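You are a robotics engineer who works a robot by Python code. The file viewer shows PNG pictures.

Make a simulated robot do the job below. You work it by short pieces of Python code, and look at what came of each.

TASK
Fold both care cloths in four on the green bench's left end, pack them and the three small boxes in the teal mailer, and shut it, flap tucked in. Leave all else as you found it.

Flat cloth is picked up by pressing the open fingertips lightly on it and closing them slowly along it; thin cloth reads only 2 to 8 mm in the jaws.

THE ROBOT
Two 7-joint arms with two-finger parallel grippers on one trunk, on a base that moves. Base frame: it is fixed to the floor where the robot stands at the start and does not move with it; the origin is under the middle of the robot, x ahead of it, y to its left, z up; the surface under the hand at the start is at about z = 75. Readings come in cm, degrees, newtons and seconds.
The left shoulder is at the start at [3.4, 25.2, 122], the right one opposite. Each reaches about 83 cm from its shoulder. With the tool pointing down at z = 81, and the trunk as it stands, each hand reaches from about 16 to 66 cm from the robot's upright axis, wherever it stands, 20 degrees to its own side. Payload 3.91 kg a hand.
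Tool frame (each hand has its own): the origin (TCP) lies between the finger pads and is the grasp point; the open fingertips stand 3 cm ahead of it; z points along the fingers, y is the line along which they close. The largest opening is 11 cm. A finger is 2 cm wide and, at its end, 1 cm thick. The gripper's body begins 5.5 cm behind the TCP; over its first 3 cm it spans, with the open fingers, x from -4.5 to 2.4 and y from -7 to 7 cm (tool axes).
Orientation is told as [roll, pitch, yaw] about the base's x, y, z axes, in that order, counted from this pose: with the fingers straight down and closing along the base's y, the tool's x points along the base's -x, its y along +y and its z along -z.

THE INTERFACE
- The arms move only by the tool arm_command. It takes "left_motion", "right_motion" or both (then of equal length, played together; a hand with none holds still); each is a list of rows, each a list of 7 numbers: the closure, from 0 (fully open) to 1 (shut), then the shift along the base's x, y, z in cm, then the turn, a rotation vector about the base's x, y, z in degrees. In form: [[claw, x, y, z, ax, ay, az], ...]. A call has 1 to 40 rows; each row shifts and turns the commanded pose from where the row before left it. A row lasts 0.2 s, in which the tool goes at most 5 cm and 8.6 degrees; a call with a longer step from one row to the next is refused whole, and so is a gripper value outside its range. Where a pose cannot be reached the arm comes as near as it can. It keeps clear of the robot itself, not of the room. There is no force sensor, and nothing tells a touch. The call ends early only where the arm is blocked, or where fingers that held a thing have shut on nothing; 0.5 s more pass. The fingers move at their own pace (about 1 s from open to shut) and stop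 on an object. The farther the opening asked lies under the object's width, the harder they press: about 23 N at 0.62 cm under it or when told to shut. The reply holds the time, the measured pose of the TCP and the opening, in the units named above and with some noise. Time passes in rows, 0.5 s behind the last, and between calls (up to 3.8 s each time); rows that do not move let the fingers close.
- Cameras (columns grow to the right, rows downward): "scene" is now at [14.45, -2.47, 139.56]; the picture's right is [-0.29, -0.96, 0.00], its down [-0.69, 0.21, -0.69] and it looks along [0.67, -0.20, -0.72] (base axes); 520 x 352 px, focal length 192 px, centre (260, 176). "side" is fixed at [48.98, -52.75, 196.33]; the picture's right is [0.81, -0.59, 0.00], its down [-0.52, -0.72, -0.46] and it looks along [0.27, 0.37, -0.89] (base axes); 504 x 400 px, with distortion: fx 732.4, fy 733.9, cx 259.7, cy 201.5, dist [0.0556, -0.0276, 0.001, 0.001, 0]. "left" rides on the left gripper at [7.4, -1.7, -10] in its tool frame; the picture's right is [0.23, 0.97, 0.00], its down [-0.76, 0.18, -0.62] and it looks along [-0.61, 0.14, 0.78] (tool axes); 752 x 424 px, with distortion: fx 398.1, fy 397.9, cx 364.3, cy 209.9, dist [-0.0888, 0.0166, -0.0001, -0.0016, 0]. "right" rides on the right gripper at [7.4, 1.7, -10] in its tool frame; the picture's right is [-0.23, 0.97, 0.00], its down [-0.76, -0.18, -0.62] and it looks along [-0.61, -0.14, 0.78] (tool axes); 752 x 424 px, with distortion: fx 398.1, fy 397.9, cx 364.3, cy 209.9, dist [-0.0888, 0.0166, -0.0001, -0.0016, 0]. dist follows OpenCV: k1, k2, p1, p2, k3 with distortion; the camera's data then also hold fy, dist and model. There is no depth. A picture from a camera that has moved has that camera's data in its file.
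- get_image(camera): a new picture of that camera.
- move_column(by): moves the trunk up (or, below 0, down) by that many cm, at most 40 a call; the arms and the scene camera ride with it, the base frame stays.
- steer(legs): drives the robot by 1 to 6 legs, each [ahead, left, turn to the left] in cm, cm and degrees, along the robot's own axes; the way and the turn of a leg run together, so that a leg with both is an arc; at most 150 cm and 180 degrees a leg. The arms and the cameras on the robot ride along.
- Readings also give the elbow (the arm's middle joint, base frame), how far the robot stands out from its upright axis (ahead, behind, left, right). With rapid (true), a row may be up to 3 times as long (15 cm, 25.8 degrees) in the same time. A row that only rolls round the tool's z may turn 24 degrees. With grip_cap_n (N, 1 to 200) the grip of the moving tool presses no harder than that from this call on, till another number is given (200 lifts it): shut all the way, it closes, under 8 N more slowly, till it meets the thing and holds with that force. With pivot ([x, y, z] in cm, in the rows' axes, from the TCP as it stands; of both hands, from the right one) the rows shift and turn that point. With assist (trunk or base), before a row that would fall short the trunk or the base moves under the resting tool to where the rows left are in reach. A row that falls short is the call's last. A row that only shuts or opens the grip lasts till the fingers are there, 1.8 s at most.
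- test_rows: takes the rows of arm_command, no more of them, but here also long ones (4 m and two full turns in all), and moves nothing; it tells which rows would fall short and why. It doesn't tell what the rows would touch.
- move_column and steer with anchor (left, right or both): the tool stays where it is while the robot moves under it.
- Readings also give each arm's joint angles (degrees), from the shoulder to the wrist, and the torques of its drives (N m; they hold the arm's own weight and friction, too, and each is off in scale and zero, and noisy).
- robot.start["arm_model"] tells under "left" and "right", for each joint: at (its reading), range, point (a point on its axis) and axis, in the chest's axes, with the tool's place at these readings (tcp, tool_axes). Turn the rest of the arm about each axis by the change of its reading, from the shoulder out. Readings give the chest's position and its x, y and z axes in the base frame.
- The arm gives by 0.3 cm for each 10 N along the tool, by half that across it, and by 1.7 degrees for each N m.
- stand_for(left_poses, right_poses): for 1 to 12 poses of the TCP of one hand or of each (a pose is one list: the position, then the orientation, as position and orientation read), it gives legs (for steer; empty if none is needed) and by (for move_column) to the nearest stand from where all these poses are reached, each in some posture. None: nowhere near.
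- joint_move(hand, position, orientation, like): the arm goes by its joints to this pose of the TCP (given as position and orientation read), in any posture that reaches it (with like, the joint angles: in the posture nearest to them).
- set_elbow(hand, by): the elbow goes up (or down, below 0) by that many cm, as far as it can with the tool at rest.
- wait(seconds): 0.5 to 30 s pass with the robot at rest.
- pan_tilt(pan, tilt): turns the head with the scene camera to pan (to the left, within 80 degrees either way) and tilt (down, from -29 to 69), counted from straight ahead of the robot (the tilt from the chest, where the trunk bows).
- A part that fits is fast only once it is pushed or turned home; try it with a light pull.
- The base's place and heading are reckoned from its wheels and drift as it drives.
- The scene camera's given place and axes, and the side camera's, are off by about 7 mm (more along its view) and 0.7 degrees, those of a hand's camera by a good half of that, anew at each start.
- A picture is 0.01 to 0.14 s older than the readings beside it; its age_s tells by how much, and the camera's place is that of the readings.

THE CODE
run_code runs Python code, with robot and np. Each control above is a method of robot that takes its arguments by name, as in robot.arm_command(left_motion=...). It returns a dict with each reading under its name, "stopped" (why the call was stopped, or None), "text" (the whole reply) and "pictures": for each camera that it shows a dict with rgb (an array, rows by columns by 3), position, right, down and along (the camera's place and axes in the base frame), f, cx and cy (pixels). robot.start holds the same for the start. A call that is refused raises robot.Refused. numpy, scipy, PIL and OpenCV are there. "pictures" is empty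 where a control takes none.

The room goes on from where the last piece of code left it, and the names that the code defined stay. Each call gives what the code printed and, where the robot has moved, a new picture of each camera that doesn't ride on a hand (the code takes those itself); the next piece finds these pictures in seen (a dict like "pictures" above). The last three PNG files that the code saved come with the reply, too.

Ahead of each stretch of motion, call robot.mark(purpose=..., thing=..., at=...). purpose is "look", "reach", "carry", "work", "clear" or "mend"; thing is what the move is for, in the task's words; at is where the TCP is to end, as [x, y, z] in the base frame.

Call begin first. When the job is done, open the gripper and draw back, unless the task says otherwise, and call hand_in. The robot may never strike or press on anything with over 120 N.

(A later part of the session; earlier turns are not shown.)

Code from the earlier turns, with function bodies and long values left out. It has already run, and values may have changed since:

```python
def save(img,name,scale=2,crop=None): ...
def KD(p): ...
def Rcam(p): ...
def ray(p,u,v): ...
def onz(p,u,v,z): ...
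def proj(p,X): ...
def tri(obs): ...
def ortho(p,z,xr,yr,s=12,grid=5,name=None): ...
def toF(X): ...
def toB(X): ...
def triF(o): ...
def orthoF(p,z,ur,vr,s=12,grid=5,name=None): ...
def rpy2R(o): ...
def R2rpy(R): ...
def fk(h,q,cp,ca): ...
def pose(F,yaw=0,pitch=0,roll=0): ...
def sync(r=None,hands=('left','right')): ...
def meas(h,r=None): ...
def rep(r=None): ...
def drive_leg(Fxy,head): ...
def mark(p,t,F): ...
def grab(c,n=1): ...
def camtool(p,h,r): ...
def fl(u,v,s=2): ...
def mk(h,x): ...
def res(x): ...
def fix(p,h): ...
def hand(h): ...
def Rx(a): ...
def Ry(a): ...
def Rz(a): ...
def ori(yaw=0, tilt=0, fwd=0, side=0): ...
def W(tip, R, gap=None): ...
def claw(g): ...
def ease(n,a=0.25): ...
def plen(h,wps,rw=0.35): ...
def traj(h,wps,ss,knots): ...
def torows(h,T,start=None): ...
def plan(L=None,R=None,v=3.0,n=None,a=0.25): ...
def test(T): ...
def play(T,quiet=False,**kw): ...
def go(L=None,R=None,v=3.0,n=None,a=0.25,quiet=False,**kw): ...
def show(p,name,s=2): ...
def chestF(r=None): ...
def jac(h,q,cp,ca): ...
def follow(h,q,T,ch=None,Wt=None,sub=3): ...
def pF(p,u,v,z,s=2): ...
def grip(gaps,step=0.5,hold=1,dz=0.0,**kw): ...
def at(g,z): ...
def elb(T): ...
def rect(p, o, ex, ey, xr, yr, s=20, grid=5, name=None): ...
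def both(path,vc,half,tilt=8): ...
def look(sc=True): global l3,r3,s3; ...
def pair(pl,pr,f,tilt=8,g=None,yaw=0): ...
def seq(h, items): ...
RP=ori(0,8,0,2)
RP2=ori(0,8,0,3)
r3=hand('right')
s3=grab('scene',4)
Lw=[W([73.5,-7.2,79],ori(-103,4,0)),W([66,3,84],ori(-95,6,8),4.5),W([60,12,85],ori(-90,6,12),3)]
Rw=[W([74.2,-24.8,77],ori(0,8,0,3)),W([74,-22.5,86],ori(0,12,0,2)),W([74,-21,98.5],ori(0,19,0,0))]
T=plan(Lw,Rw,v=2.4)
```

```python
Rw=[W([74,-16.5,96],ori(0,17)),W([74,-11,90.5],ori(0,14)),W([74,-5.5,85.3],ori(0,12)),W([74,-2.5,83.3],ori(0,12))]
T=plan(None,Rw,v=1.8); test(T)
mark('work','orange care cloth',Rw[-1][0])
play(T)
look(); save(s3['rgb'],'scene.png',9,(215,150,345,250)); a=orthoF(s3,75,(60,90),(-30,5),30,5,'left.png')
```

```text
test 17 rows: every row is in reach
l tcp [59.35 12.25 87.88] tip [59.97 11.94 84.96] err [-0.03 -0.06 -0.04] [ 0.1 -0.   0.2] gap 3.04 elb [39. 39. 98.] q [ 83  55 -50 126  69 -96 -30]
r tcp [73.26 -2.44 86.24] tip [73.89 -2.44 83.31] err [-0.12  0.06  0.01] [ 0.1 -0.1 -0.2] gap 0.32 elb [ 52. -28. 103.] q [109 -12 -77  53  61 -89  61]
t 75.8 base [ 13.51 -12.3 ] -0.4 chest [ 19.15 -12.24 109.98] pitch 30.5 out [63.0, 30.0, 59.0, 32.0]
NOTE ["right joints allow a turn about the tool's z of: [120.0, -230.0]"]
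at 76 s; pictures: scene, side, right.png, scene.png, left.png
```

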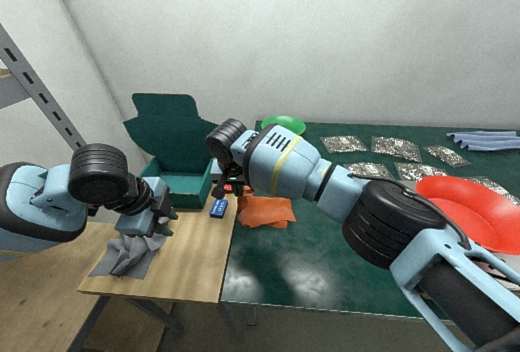

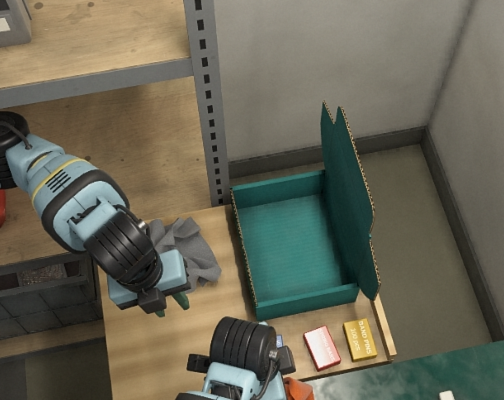

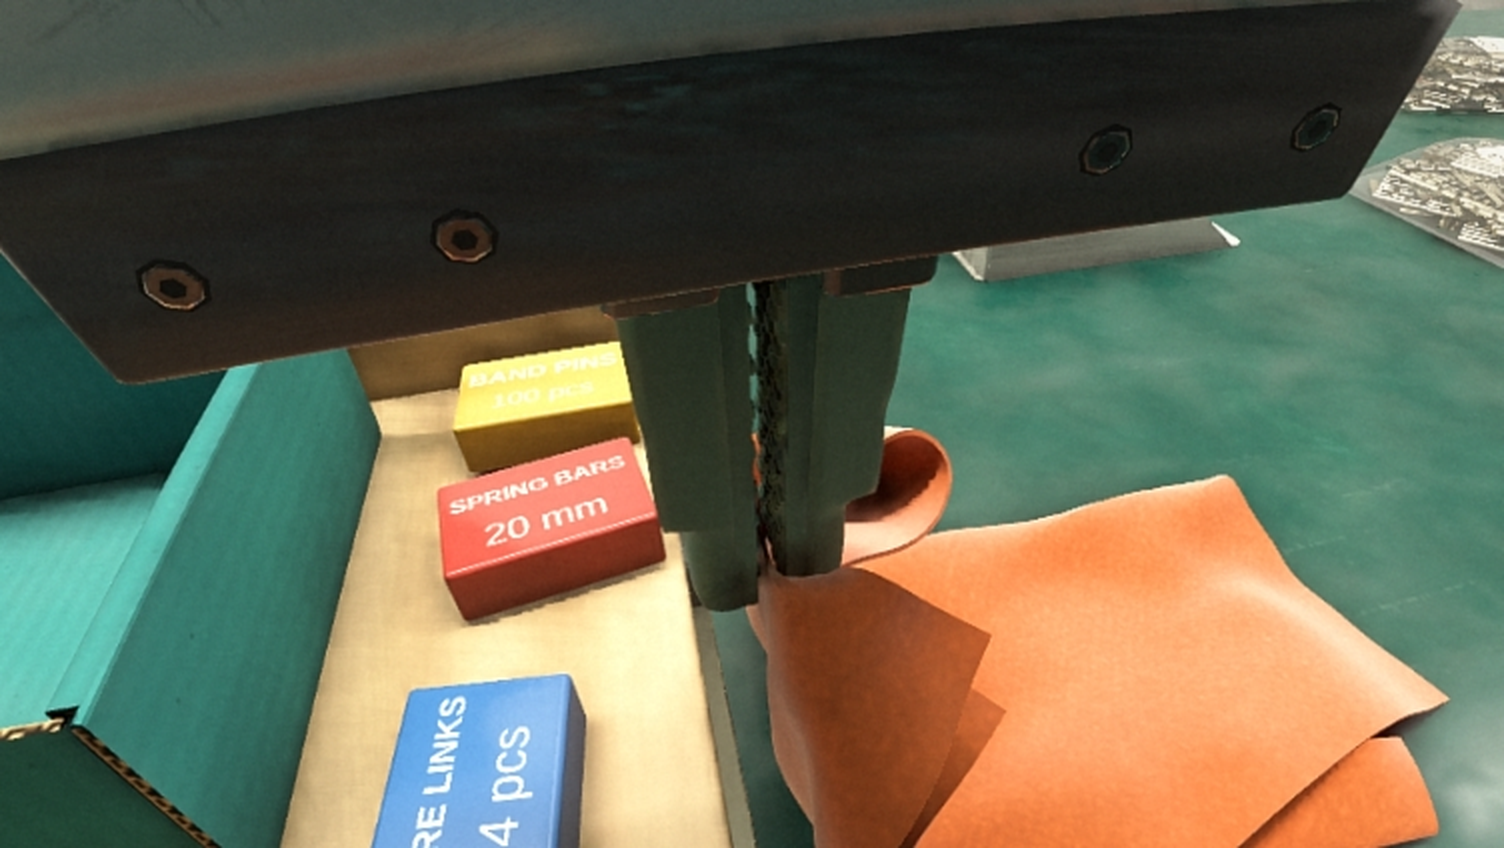

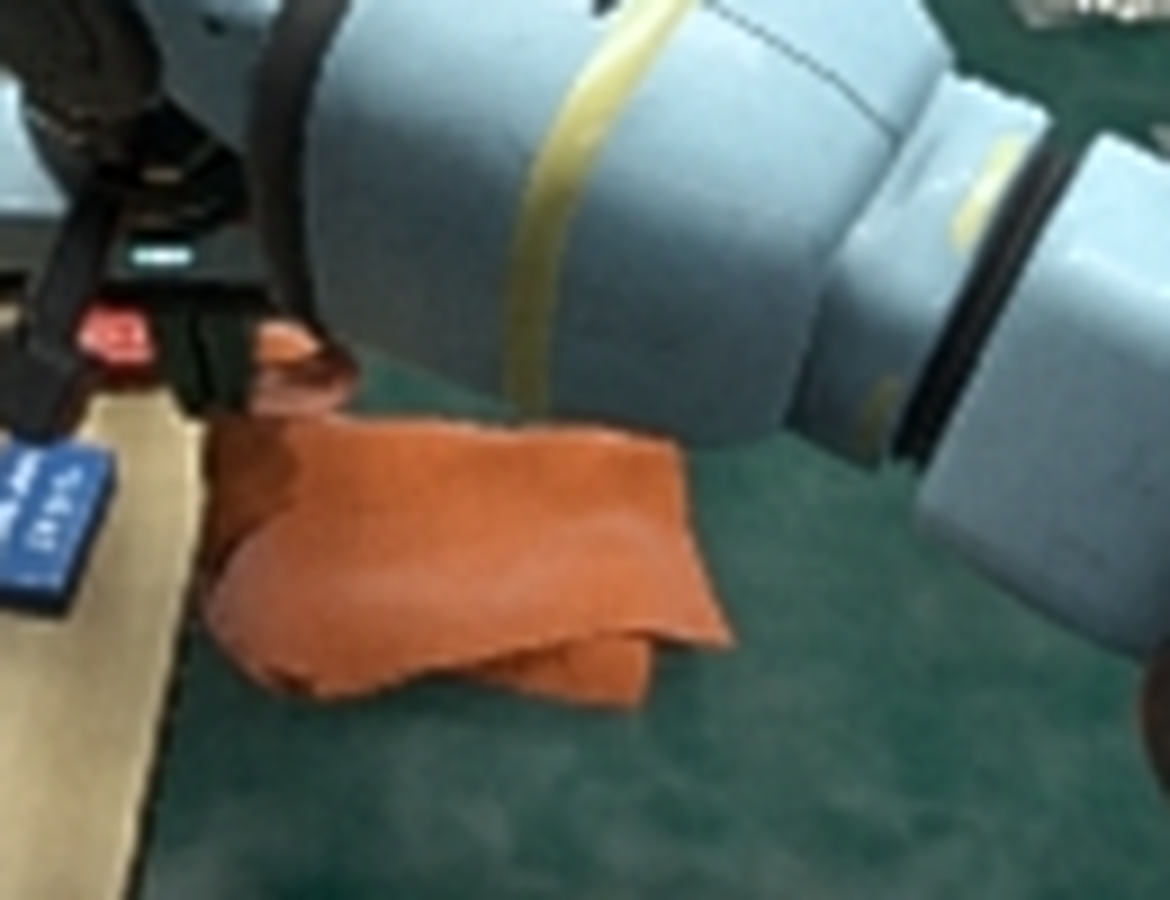

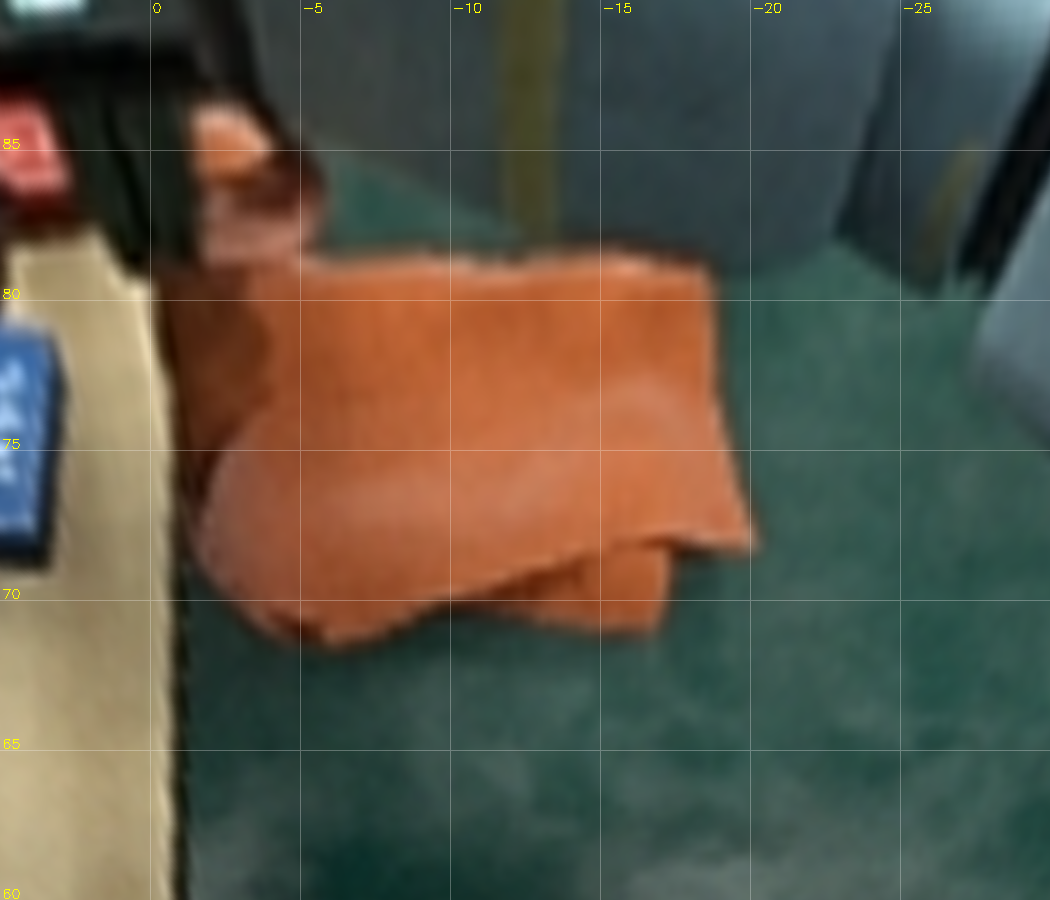

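```python
r3=fix(grab('right',3),'right')
a=orthoF(r3,75.4,(64,86),(-26,2),40,1,'o1.png')
save(r3['rgb'][::-1,::-1],'right.png',5,(540,220,752,424))
```

```text
at 76 s; pictures: o1.png, right.png
```

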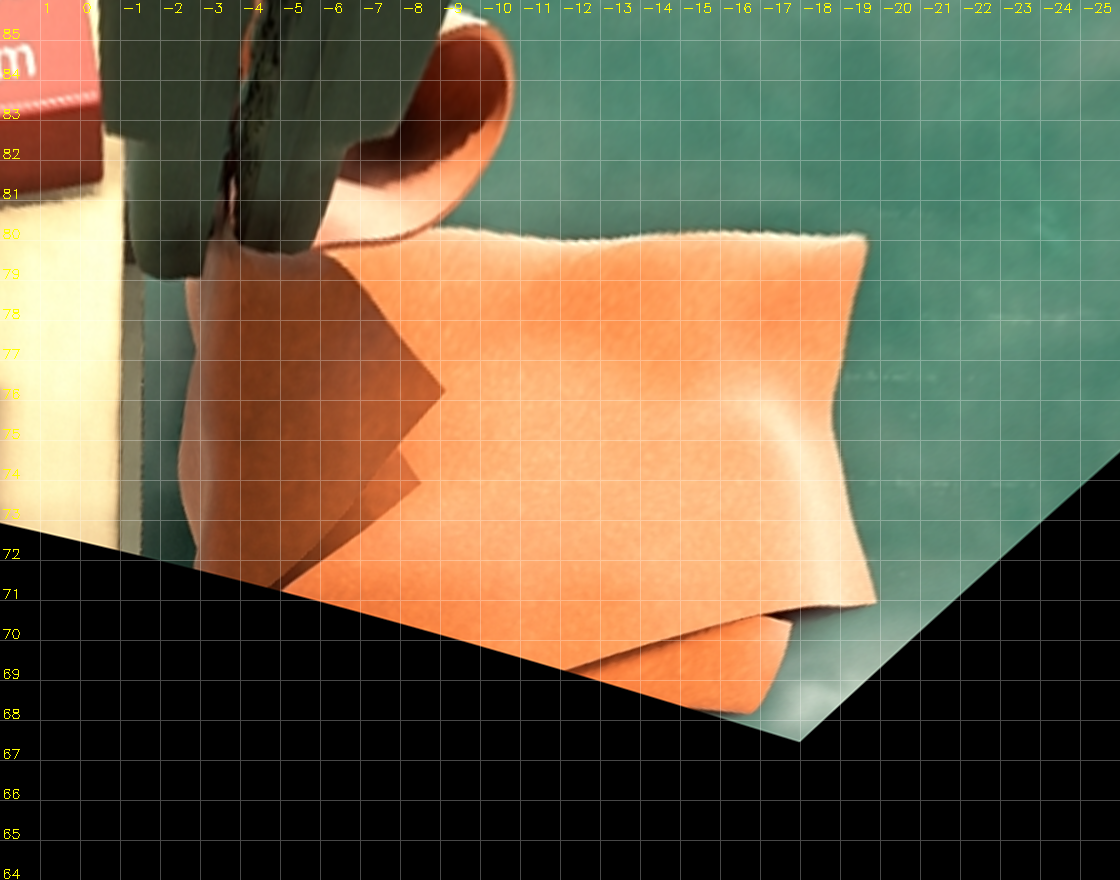

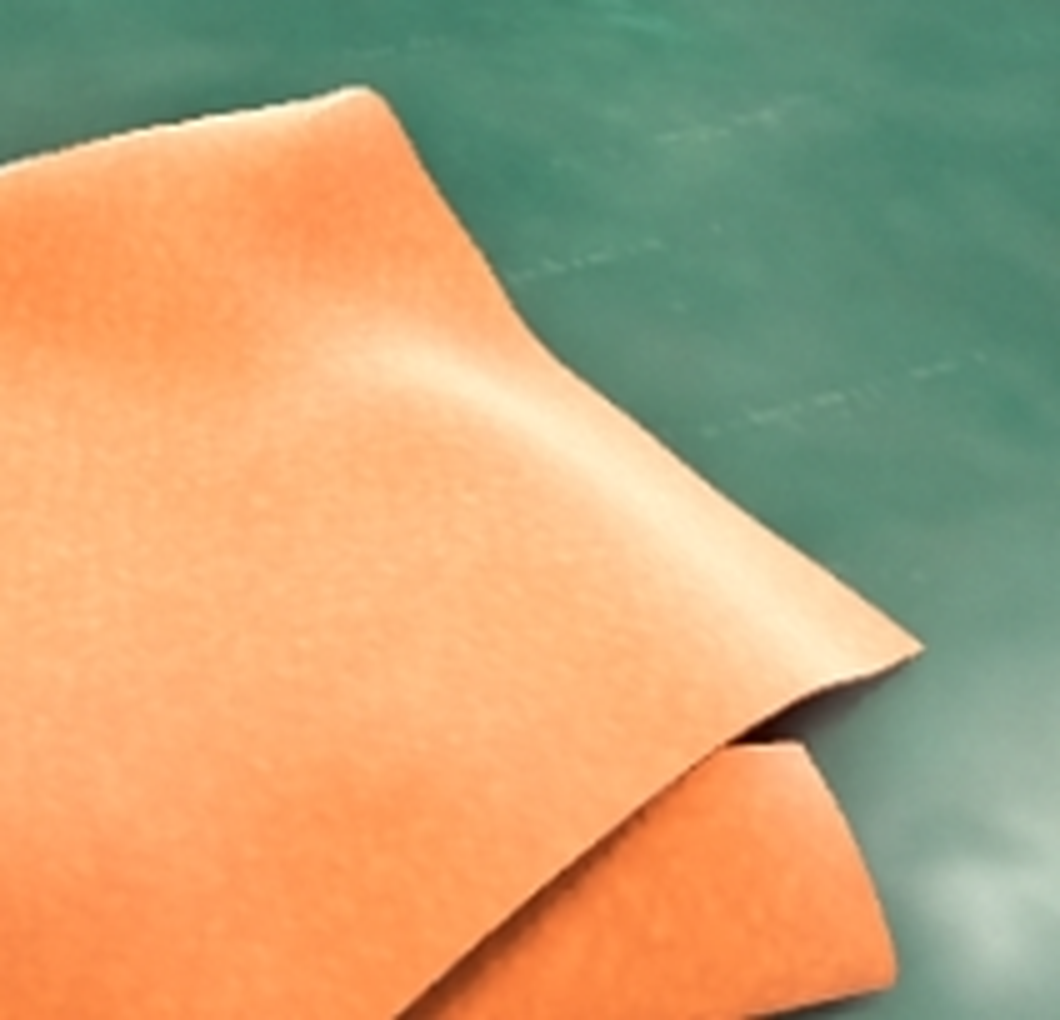

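```python
Rw=[W([74.1,-7,84.2],ori(0,11)),W([74.2,-12,82.3],ori(0,9,0,4)),W([74.3,-15.3,79],ori(0,7,0,6)),W([74.3,-16.3,77.6],ori(0,6,0,4))]
mark('work','orange care cloth',Rw[-1][0])
go(None,Rw,v=1.5)
look(); save(s3['rgb'],'scene.png',9,(215,150,345,250)); a=orthoF(r3,75.6,(64,86),(-26,2),40,1,'left.png')
```

```text
l tcp [59.35 12.25 87.87] tip [59.97 11.94 84.95] err [-0.03 -0.06 -0.05] [ 0.1 -0.   0.2] gap 3.04 elb [39. 39. 98.] q [ 83  55 -50 126  69 -96 -30]
r tcp [ 73.94 -16.48  80.61] tip [ 74.26 -16.27  77.63] err [-0.04  0.03  0.03] [ 0.1 -0.   0.1] gap 0.32 elb [ 52. -41.  99.] q [101  11 -75  70  66 -87  55]
t 79.2 base [ 13.51 -12.3 ] -0.4 chest [ 19.15 -12.25 109.99] pitch 30.5 out [64.0, 30.0, 59.0, 36.0]
NOTE ["right joints allow a turn about the tool's z of: [150.0, -230.0]"]
at 79 s; pictures: scene, side, right.png, scene.png, left.png
```

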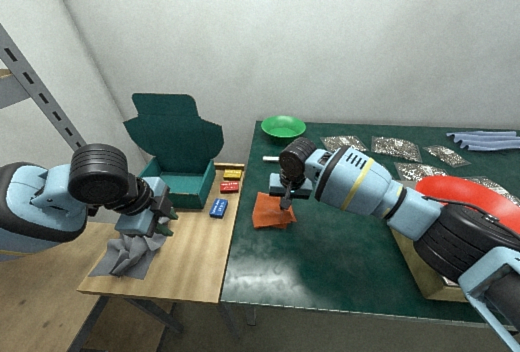

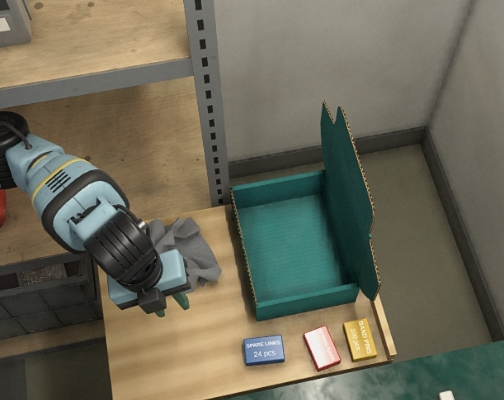

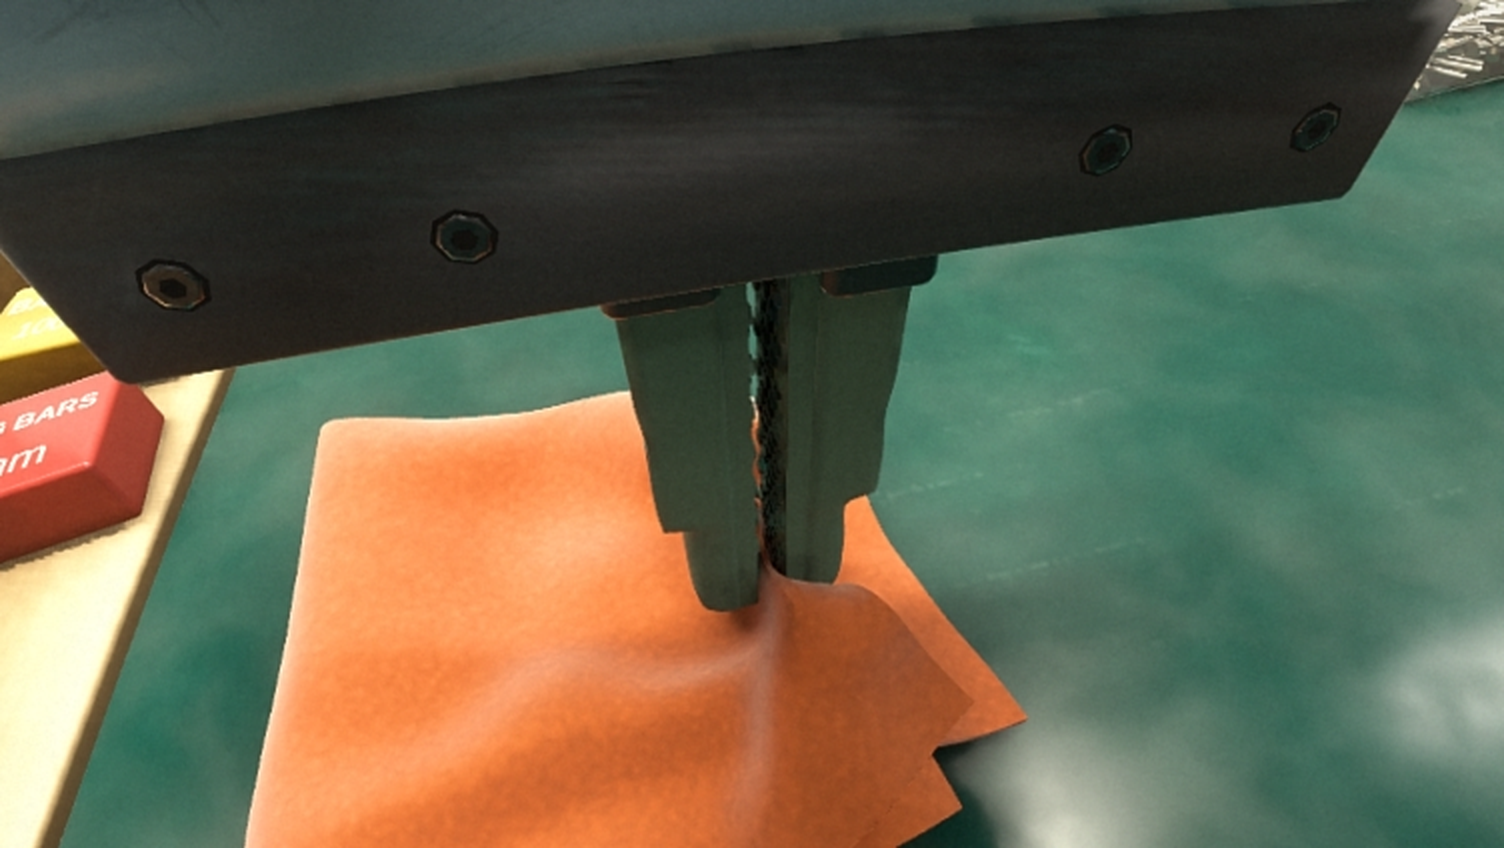

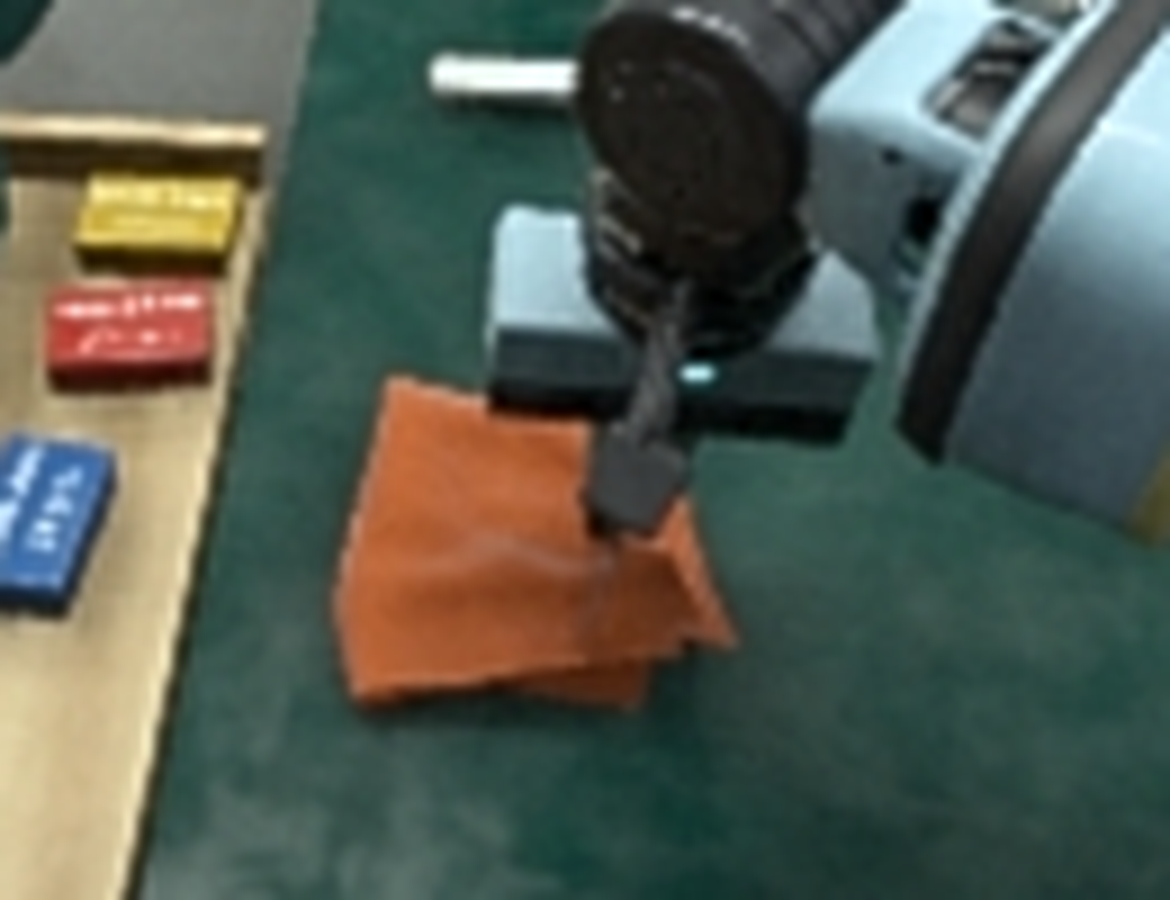

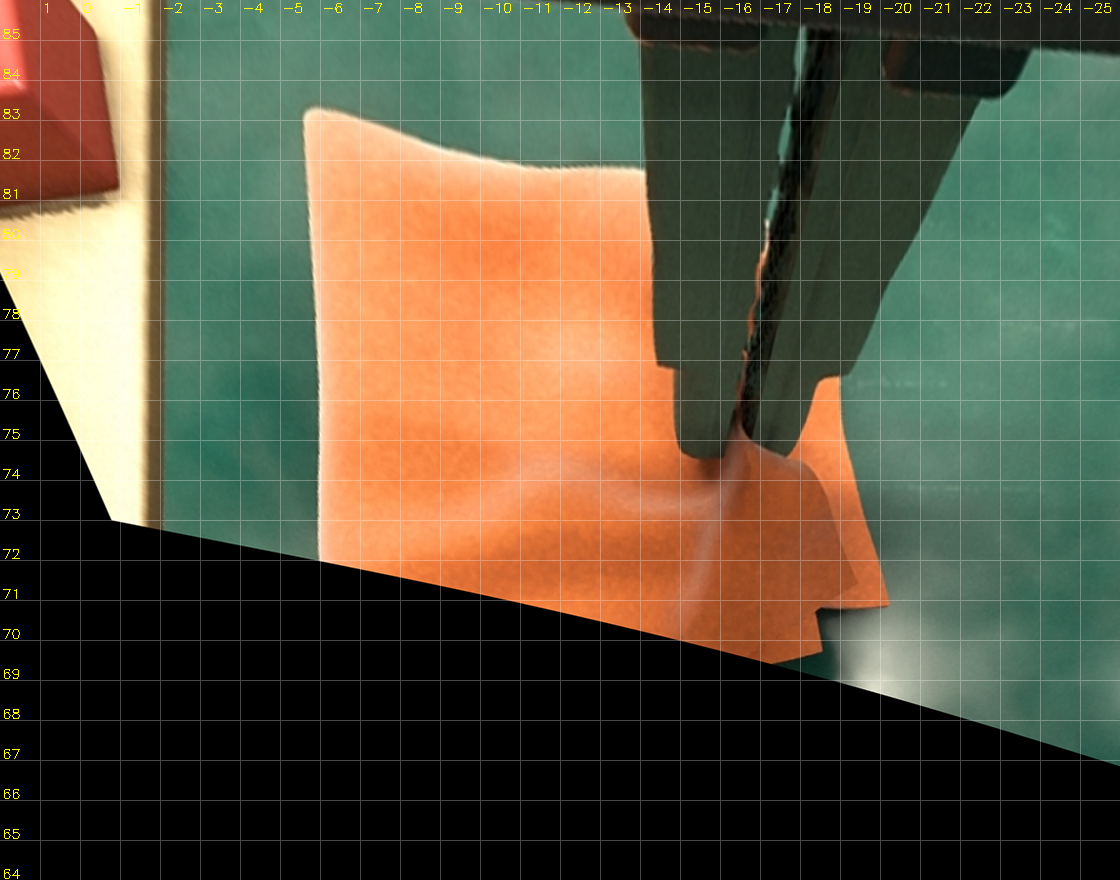

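```python
RQ=ori(0,4,0,0)
mark('work','orange care cloth',[74.1,-17.6,78.7])
play({'right':seq('right',[([74.3,-16.7,75.7],RQ,None,4),([74.3,-17.4,75.65],RQ,3.0,6)])})
look(); save(s3['rgb'],'scene.png',9,(215,150,345,250)); a=orthoF(r3,75.6,(64,86),(-26,2),40,1,'left.png')
```

```text
l tcp [59.34 12.25 87.88] tip [59.96 11.94 84.96] err [-0.04 -0.07 -0.04] [ 0.1 -0.   0.2] gap 3.04 elb [39. 39. 98.] q [ 83  55 -50 126  69 -96 -30]
r tcp [ 74.04 -17.37  78.73] tip [ 74.25 -17.38  75.74] err [-0.05  0.03  0.09] [-0.2 -0.1 -0. ] gap 2.96 elb [ 52. -40.  98.] q [101  10 -76  66  65 -89  54]
t 81.4 base [ 13.51 -12.3 ] -0.4 chest [ 19.14 -12.25 109.99] pitch 30.5 out [65.0, 30.0, 59.0, 35.0]
NOTE ["right joints allow a turn about the tool's z of: [150.0, -230.0]"]
at 81 s; pictures: scene, side, right.png, scene.png, left.png
```

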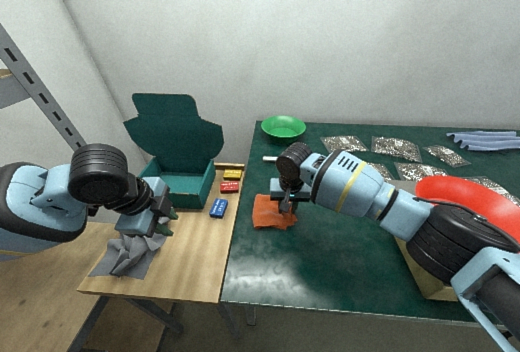

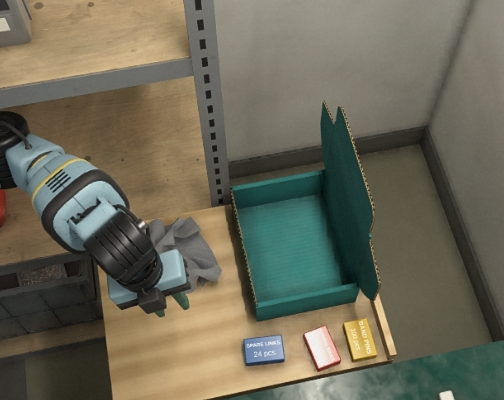

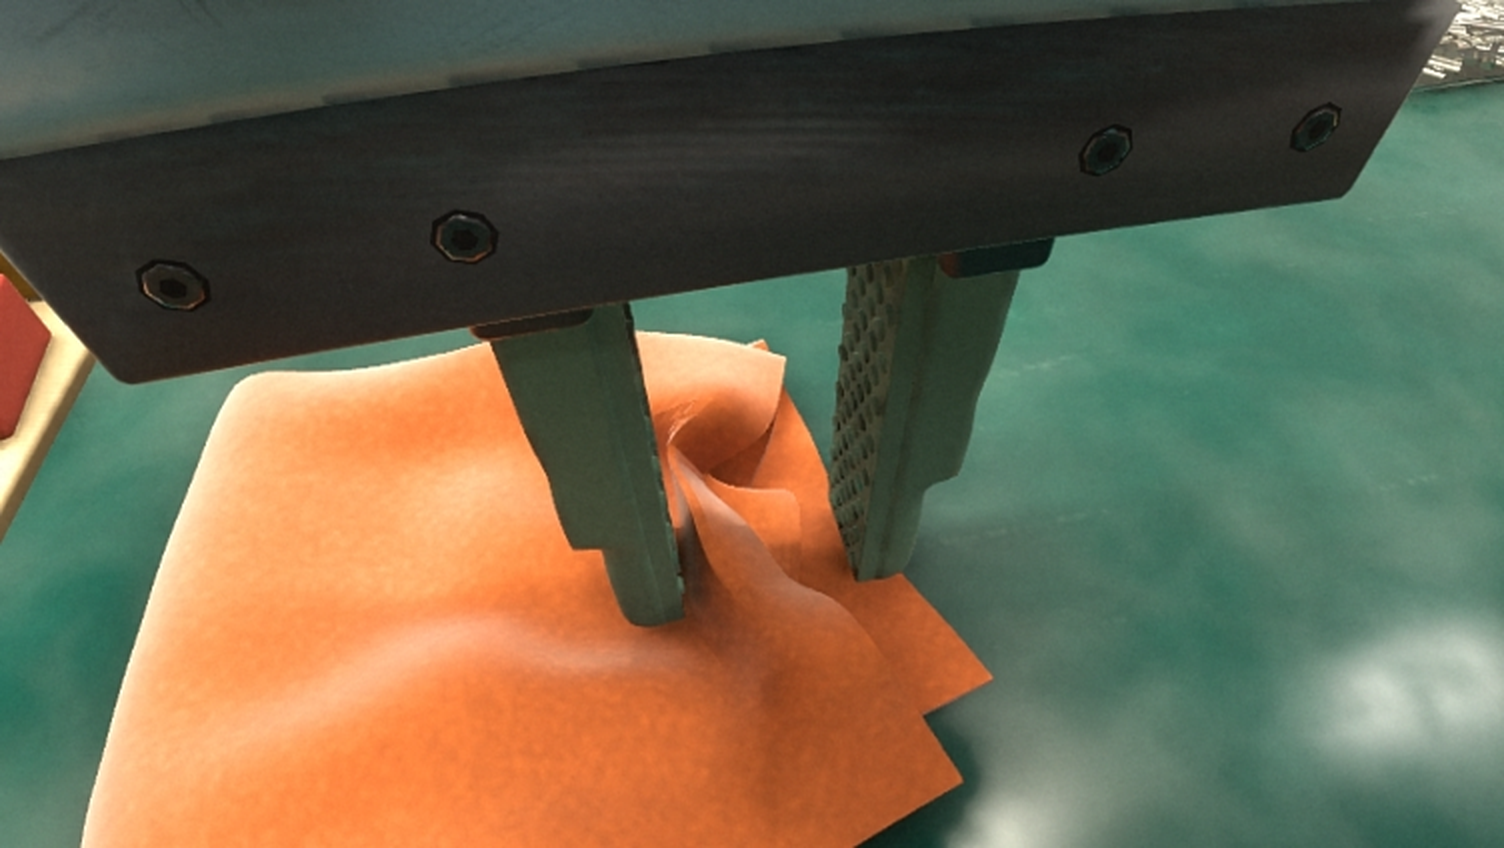

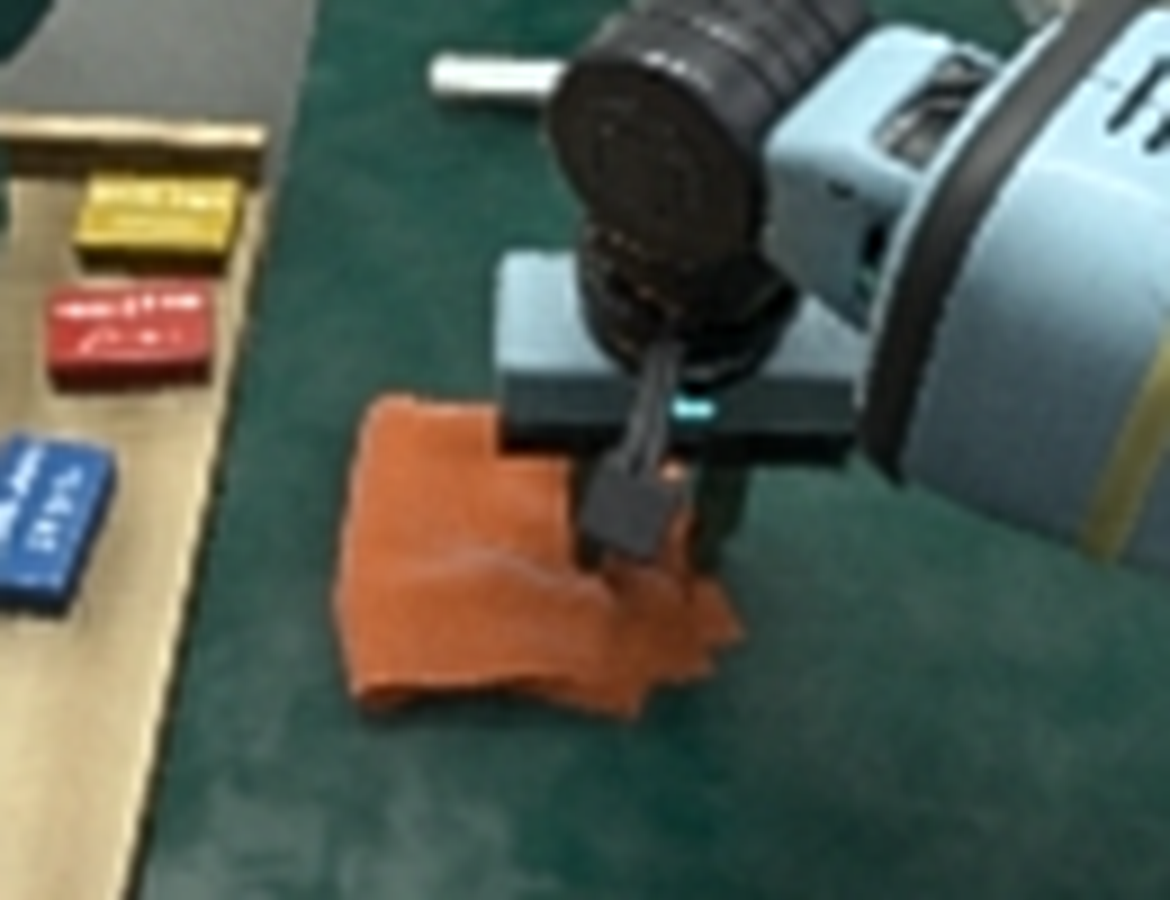

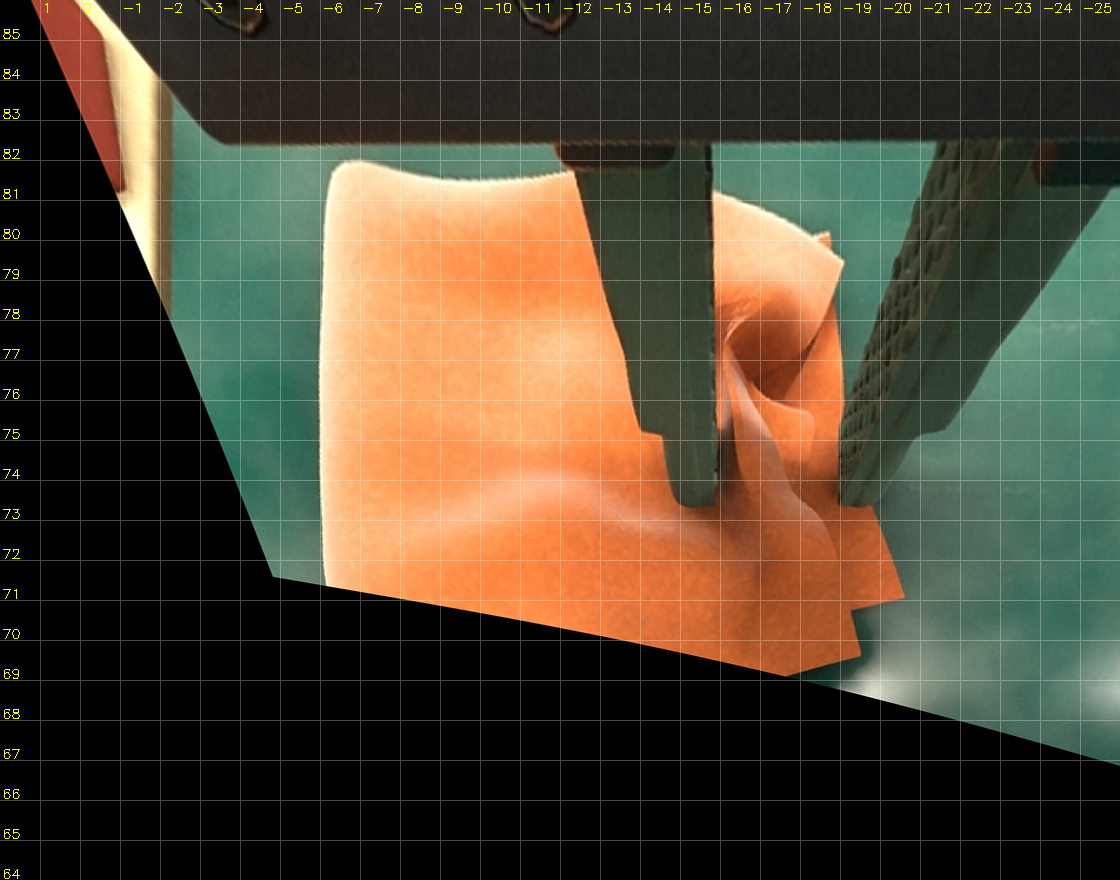

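```python
RQ2=ori(0,2,0,-2)
mark('work','orange care cloth',[75.2,-16.2,78.7])
play({'right':seq('right',[([74.3,-17.2,78.6],RQ,3.0,3),([75.2,-14.0,78.4],RQ2,0.6,4),([75.2,-14.0,75.62],RQ2,0.6,3),([75.2,-16.0,75.7],RQ2,4.6,6)])})
look(); save(s3['rgb'],'scene.png',9,(215,150,345,250)); a=orthoF(r3,75.6,(64,86),(-26,2),40,1,'left.png')
```

```text
l tcp [59.33 12.26 87.88] tip [59.96 11.95 84.96] err [-0.05 -0.06 -0.04] [ 0.1 -0.   0.2] gap 3.04 elb [39. 39. 98.] q [ 83  55 -50 126  69 -96 -30]
r tcp [ 75.03 -15.88  78.71] tip [ 75.15 -15.99  75.71] err [-0.06  0.02  0.01] [-0.1 -0.2  0. ] gap 4.58 elb [ 53. -37.  99.] q [103   4 -78  57  66 -89  51]
t 85.1 base [ 13.51 -12.3 ] -0.4 chest [ 19.14 -12.24 109.99] pitch 30.5 out [66.0, 30.0, 59.0, 32.0]
NOTE ["right joints allow a turn about the tool's z of: [130.0, -220.0]"]
at 85 s; pictures: scene, side, right.png, scene.png, left.png
```

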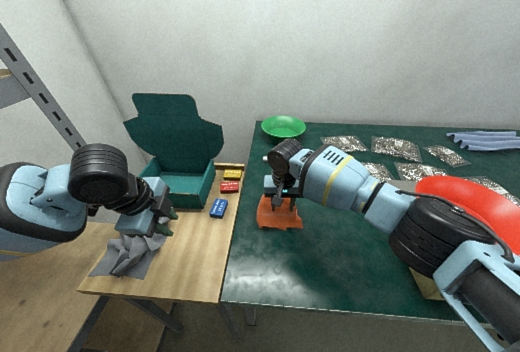

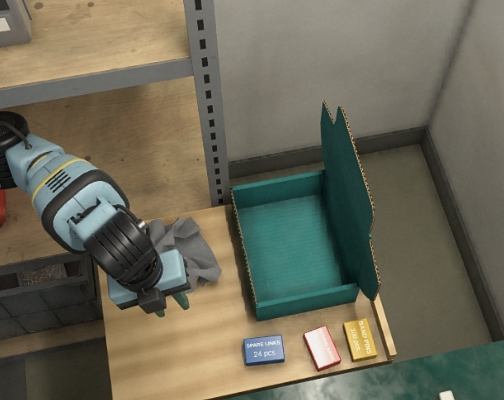

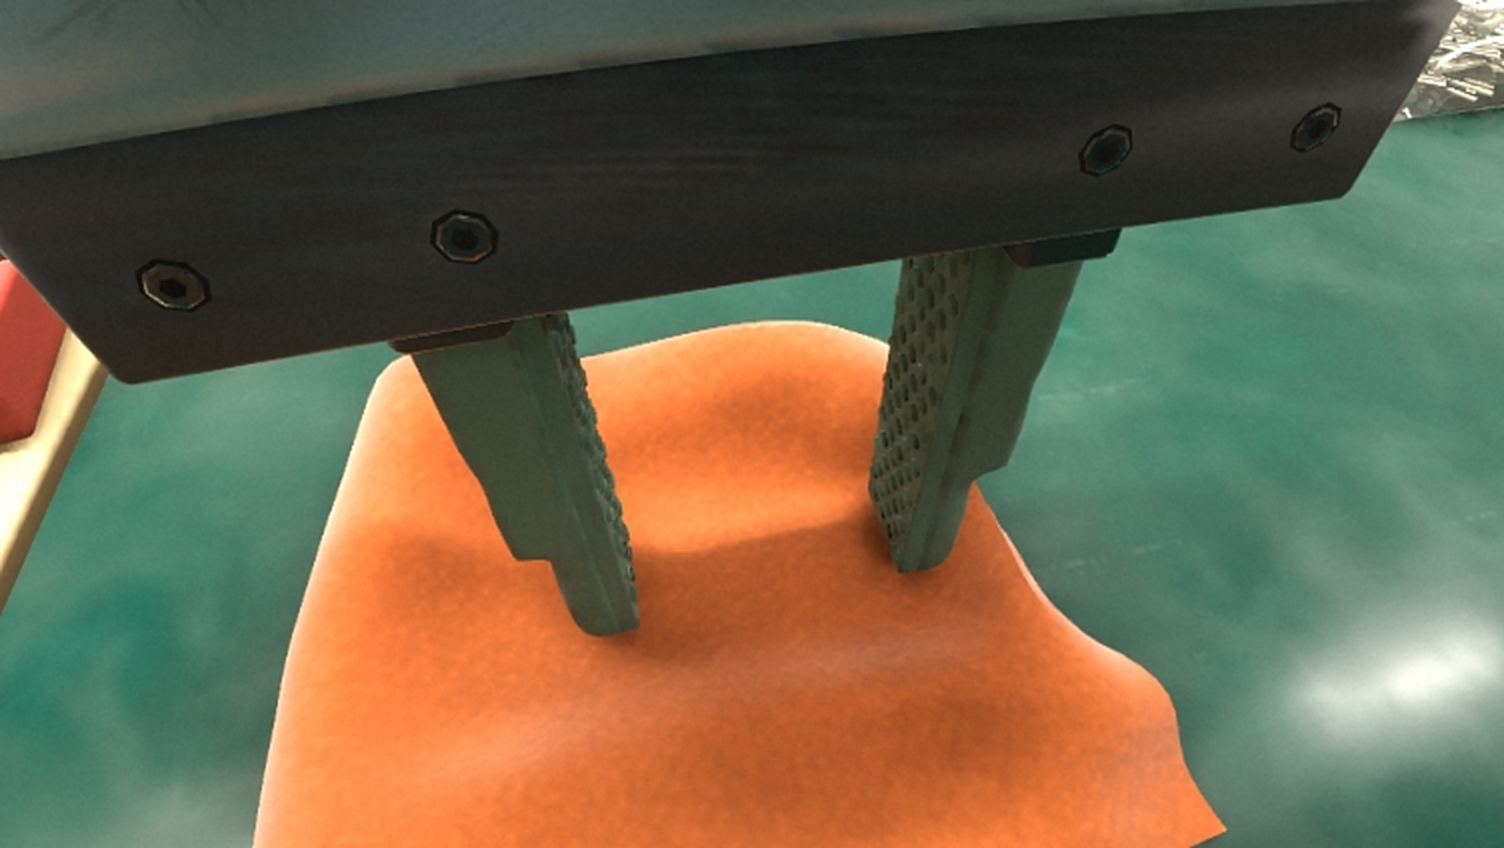

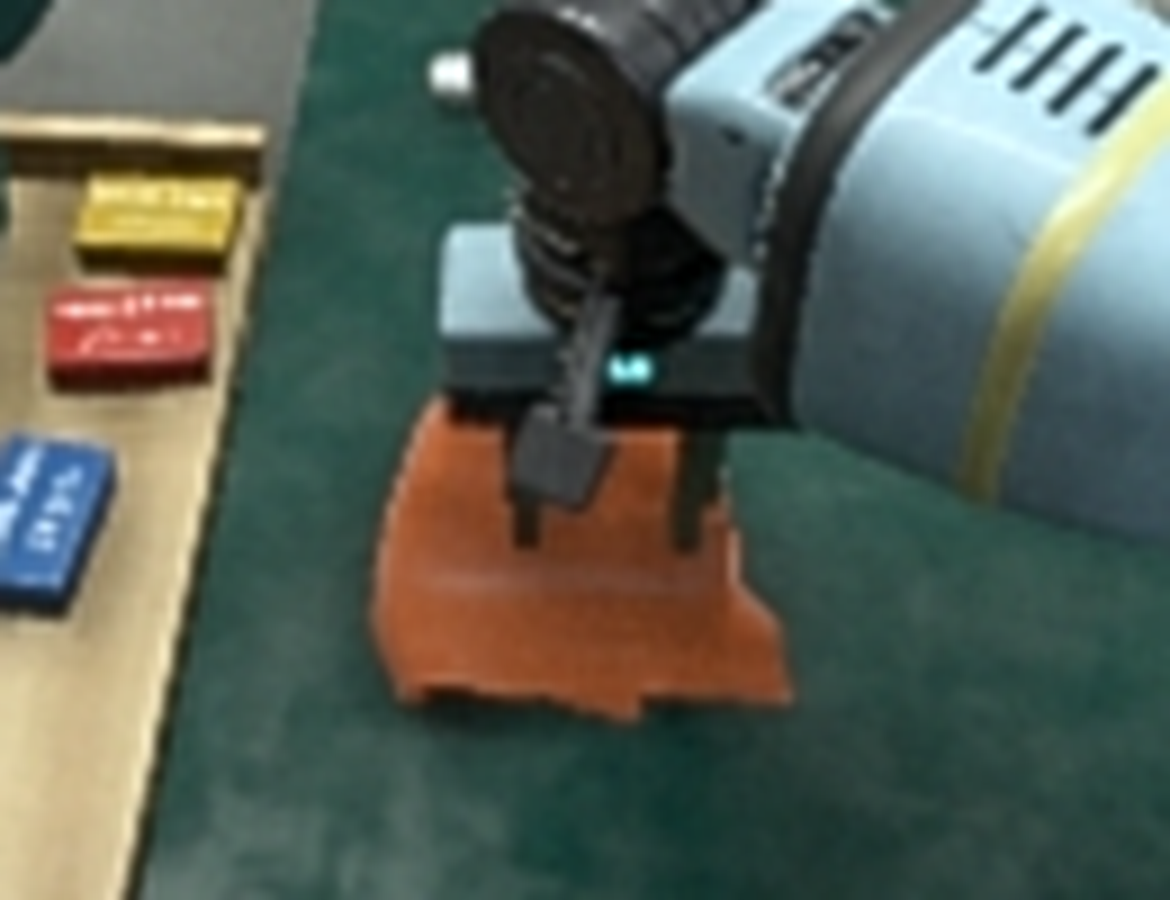

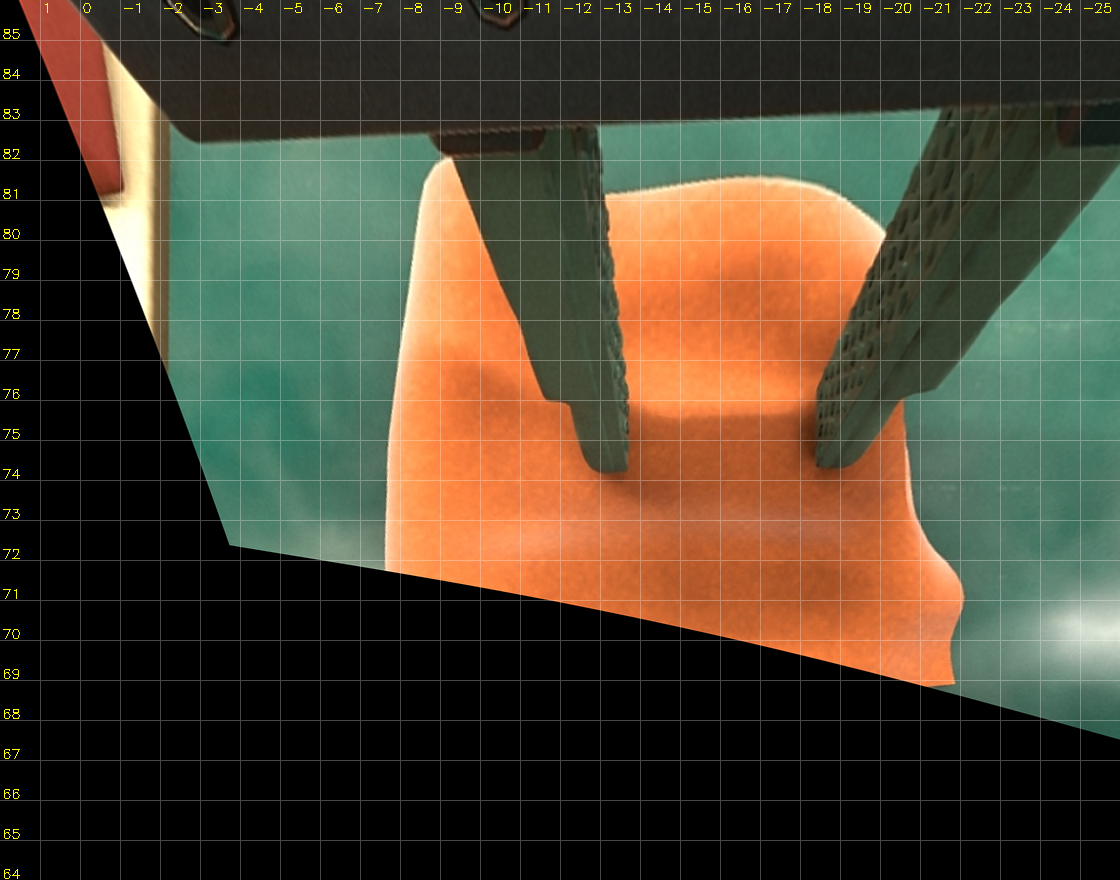

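```python
RQ3=ori(0,2,0,0)
mark('mend','orange care cloth',[75.2,-13.2,78.6])
play({'right':seq('right',[([75.2,-16.0,75.55],RQ3,None,2),([75.3,-13.2,75.55],RQ3,None,5)])})
look(); save(s3['rgb'],'scene.png',9,(215,150,345,250)); a=orthoF(r3,75.6,(64,86),(-26,2),40,1,'left.png')
```

```text
l tcp [59.33 12.23 87.89] tip [59.96 11.93 84.97] err [-0.05 -0.08 -0.03] [ 0.1 -0.   0.2] gap 3.04 elb [39. 39. 98.] q [ 83  55 -50 126  69 -96 -30]
r tcp [ 75.13 -13.24  78.6 ] tip [ 75.24 -13.26  75.6 ] err [-0.06 -0.04  0.05] [-0.3 -0.1 -0. ] gap 4.6 elb [ 53. -35.  99.] q [102   0 -77  52  66 -88  50]
t 86.8 base [ 13.51 -12.3 ] -0.4 chest [ 19.13 -12.26 109.99] pitch 30.5 out [66.0, 30.0, 59.0, 31.0]
NOTE ["right joints allow a turn about the tool's z of: [130.0, -220.0]"]
at 87 s; pictures: scene, side, right.png, scene.png, left.png
```

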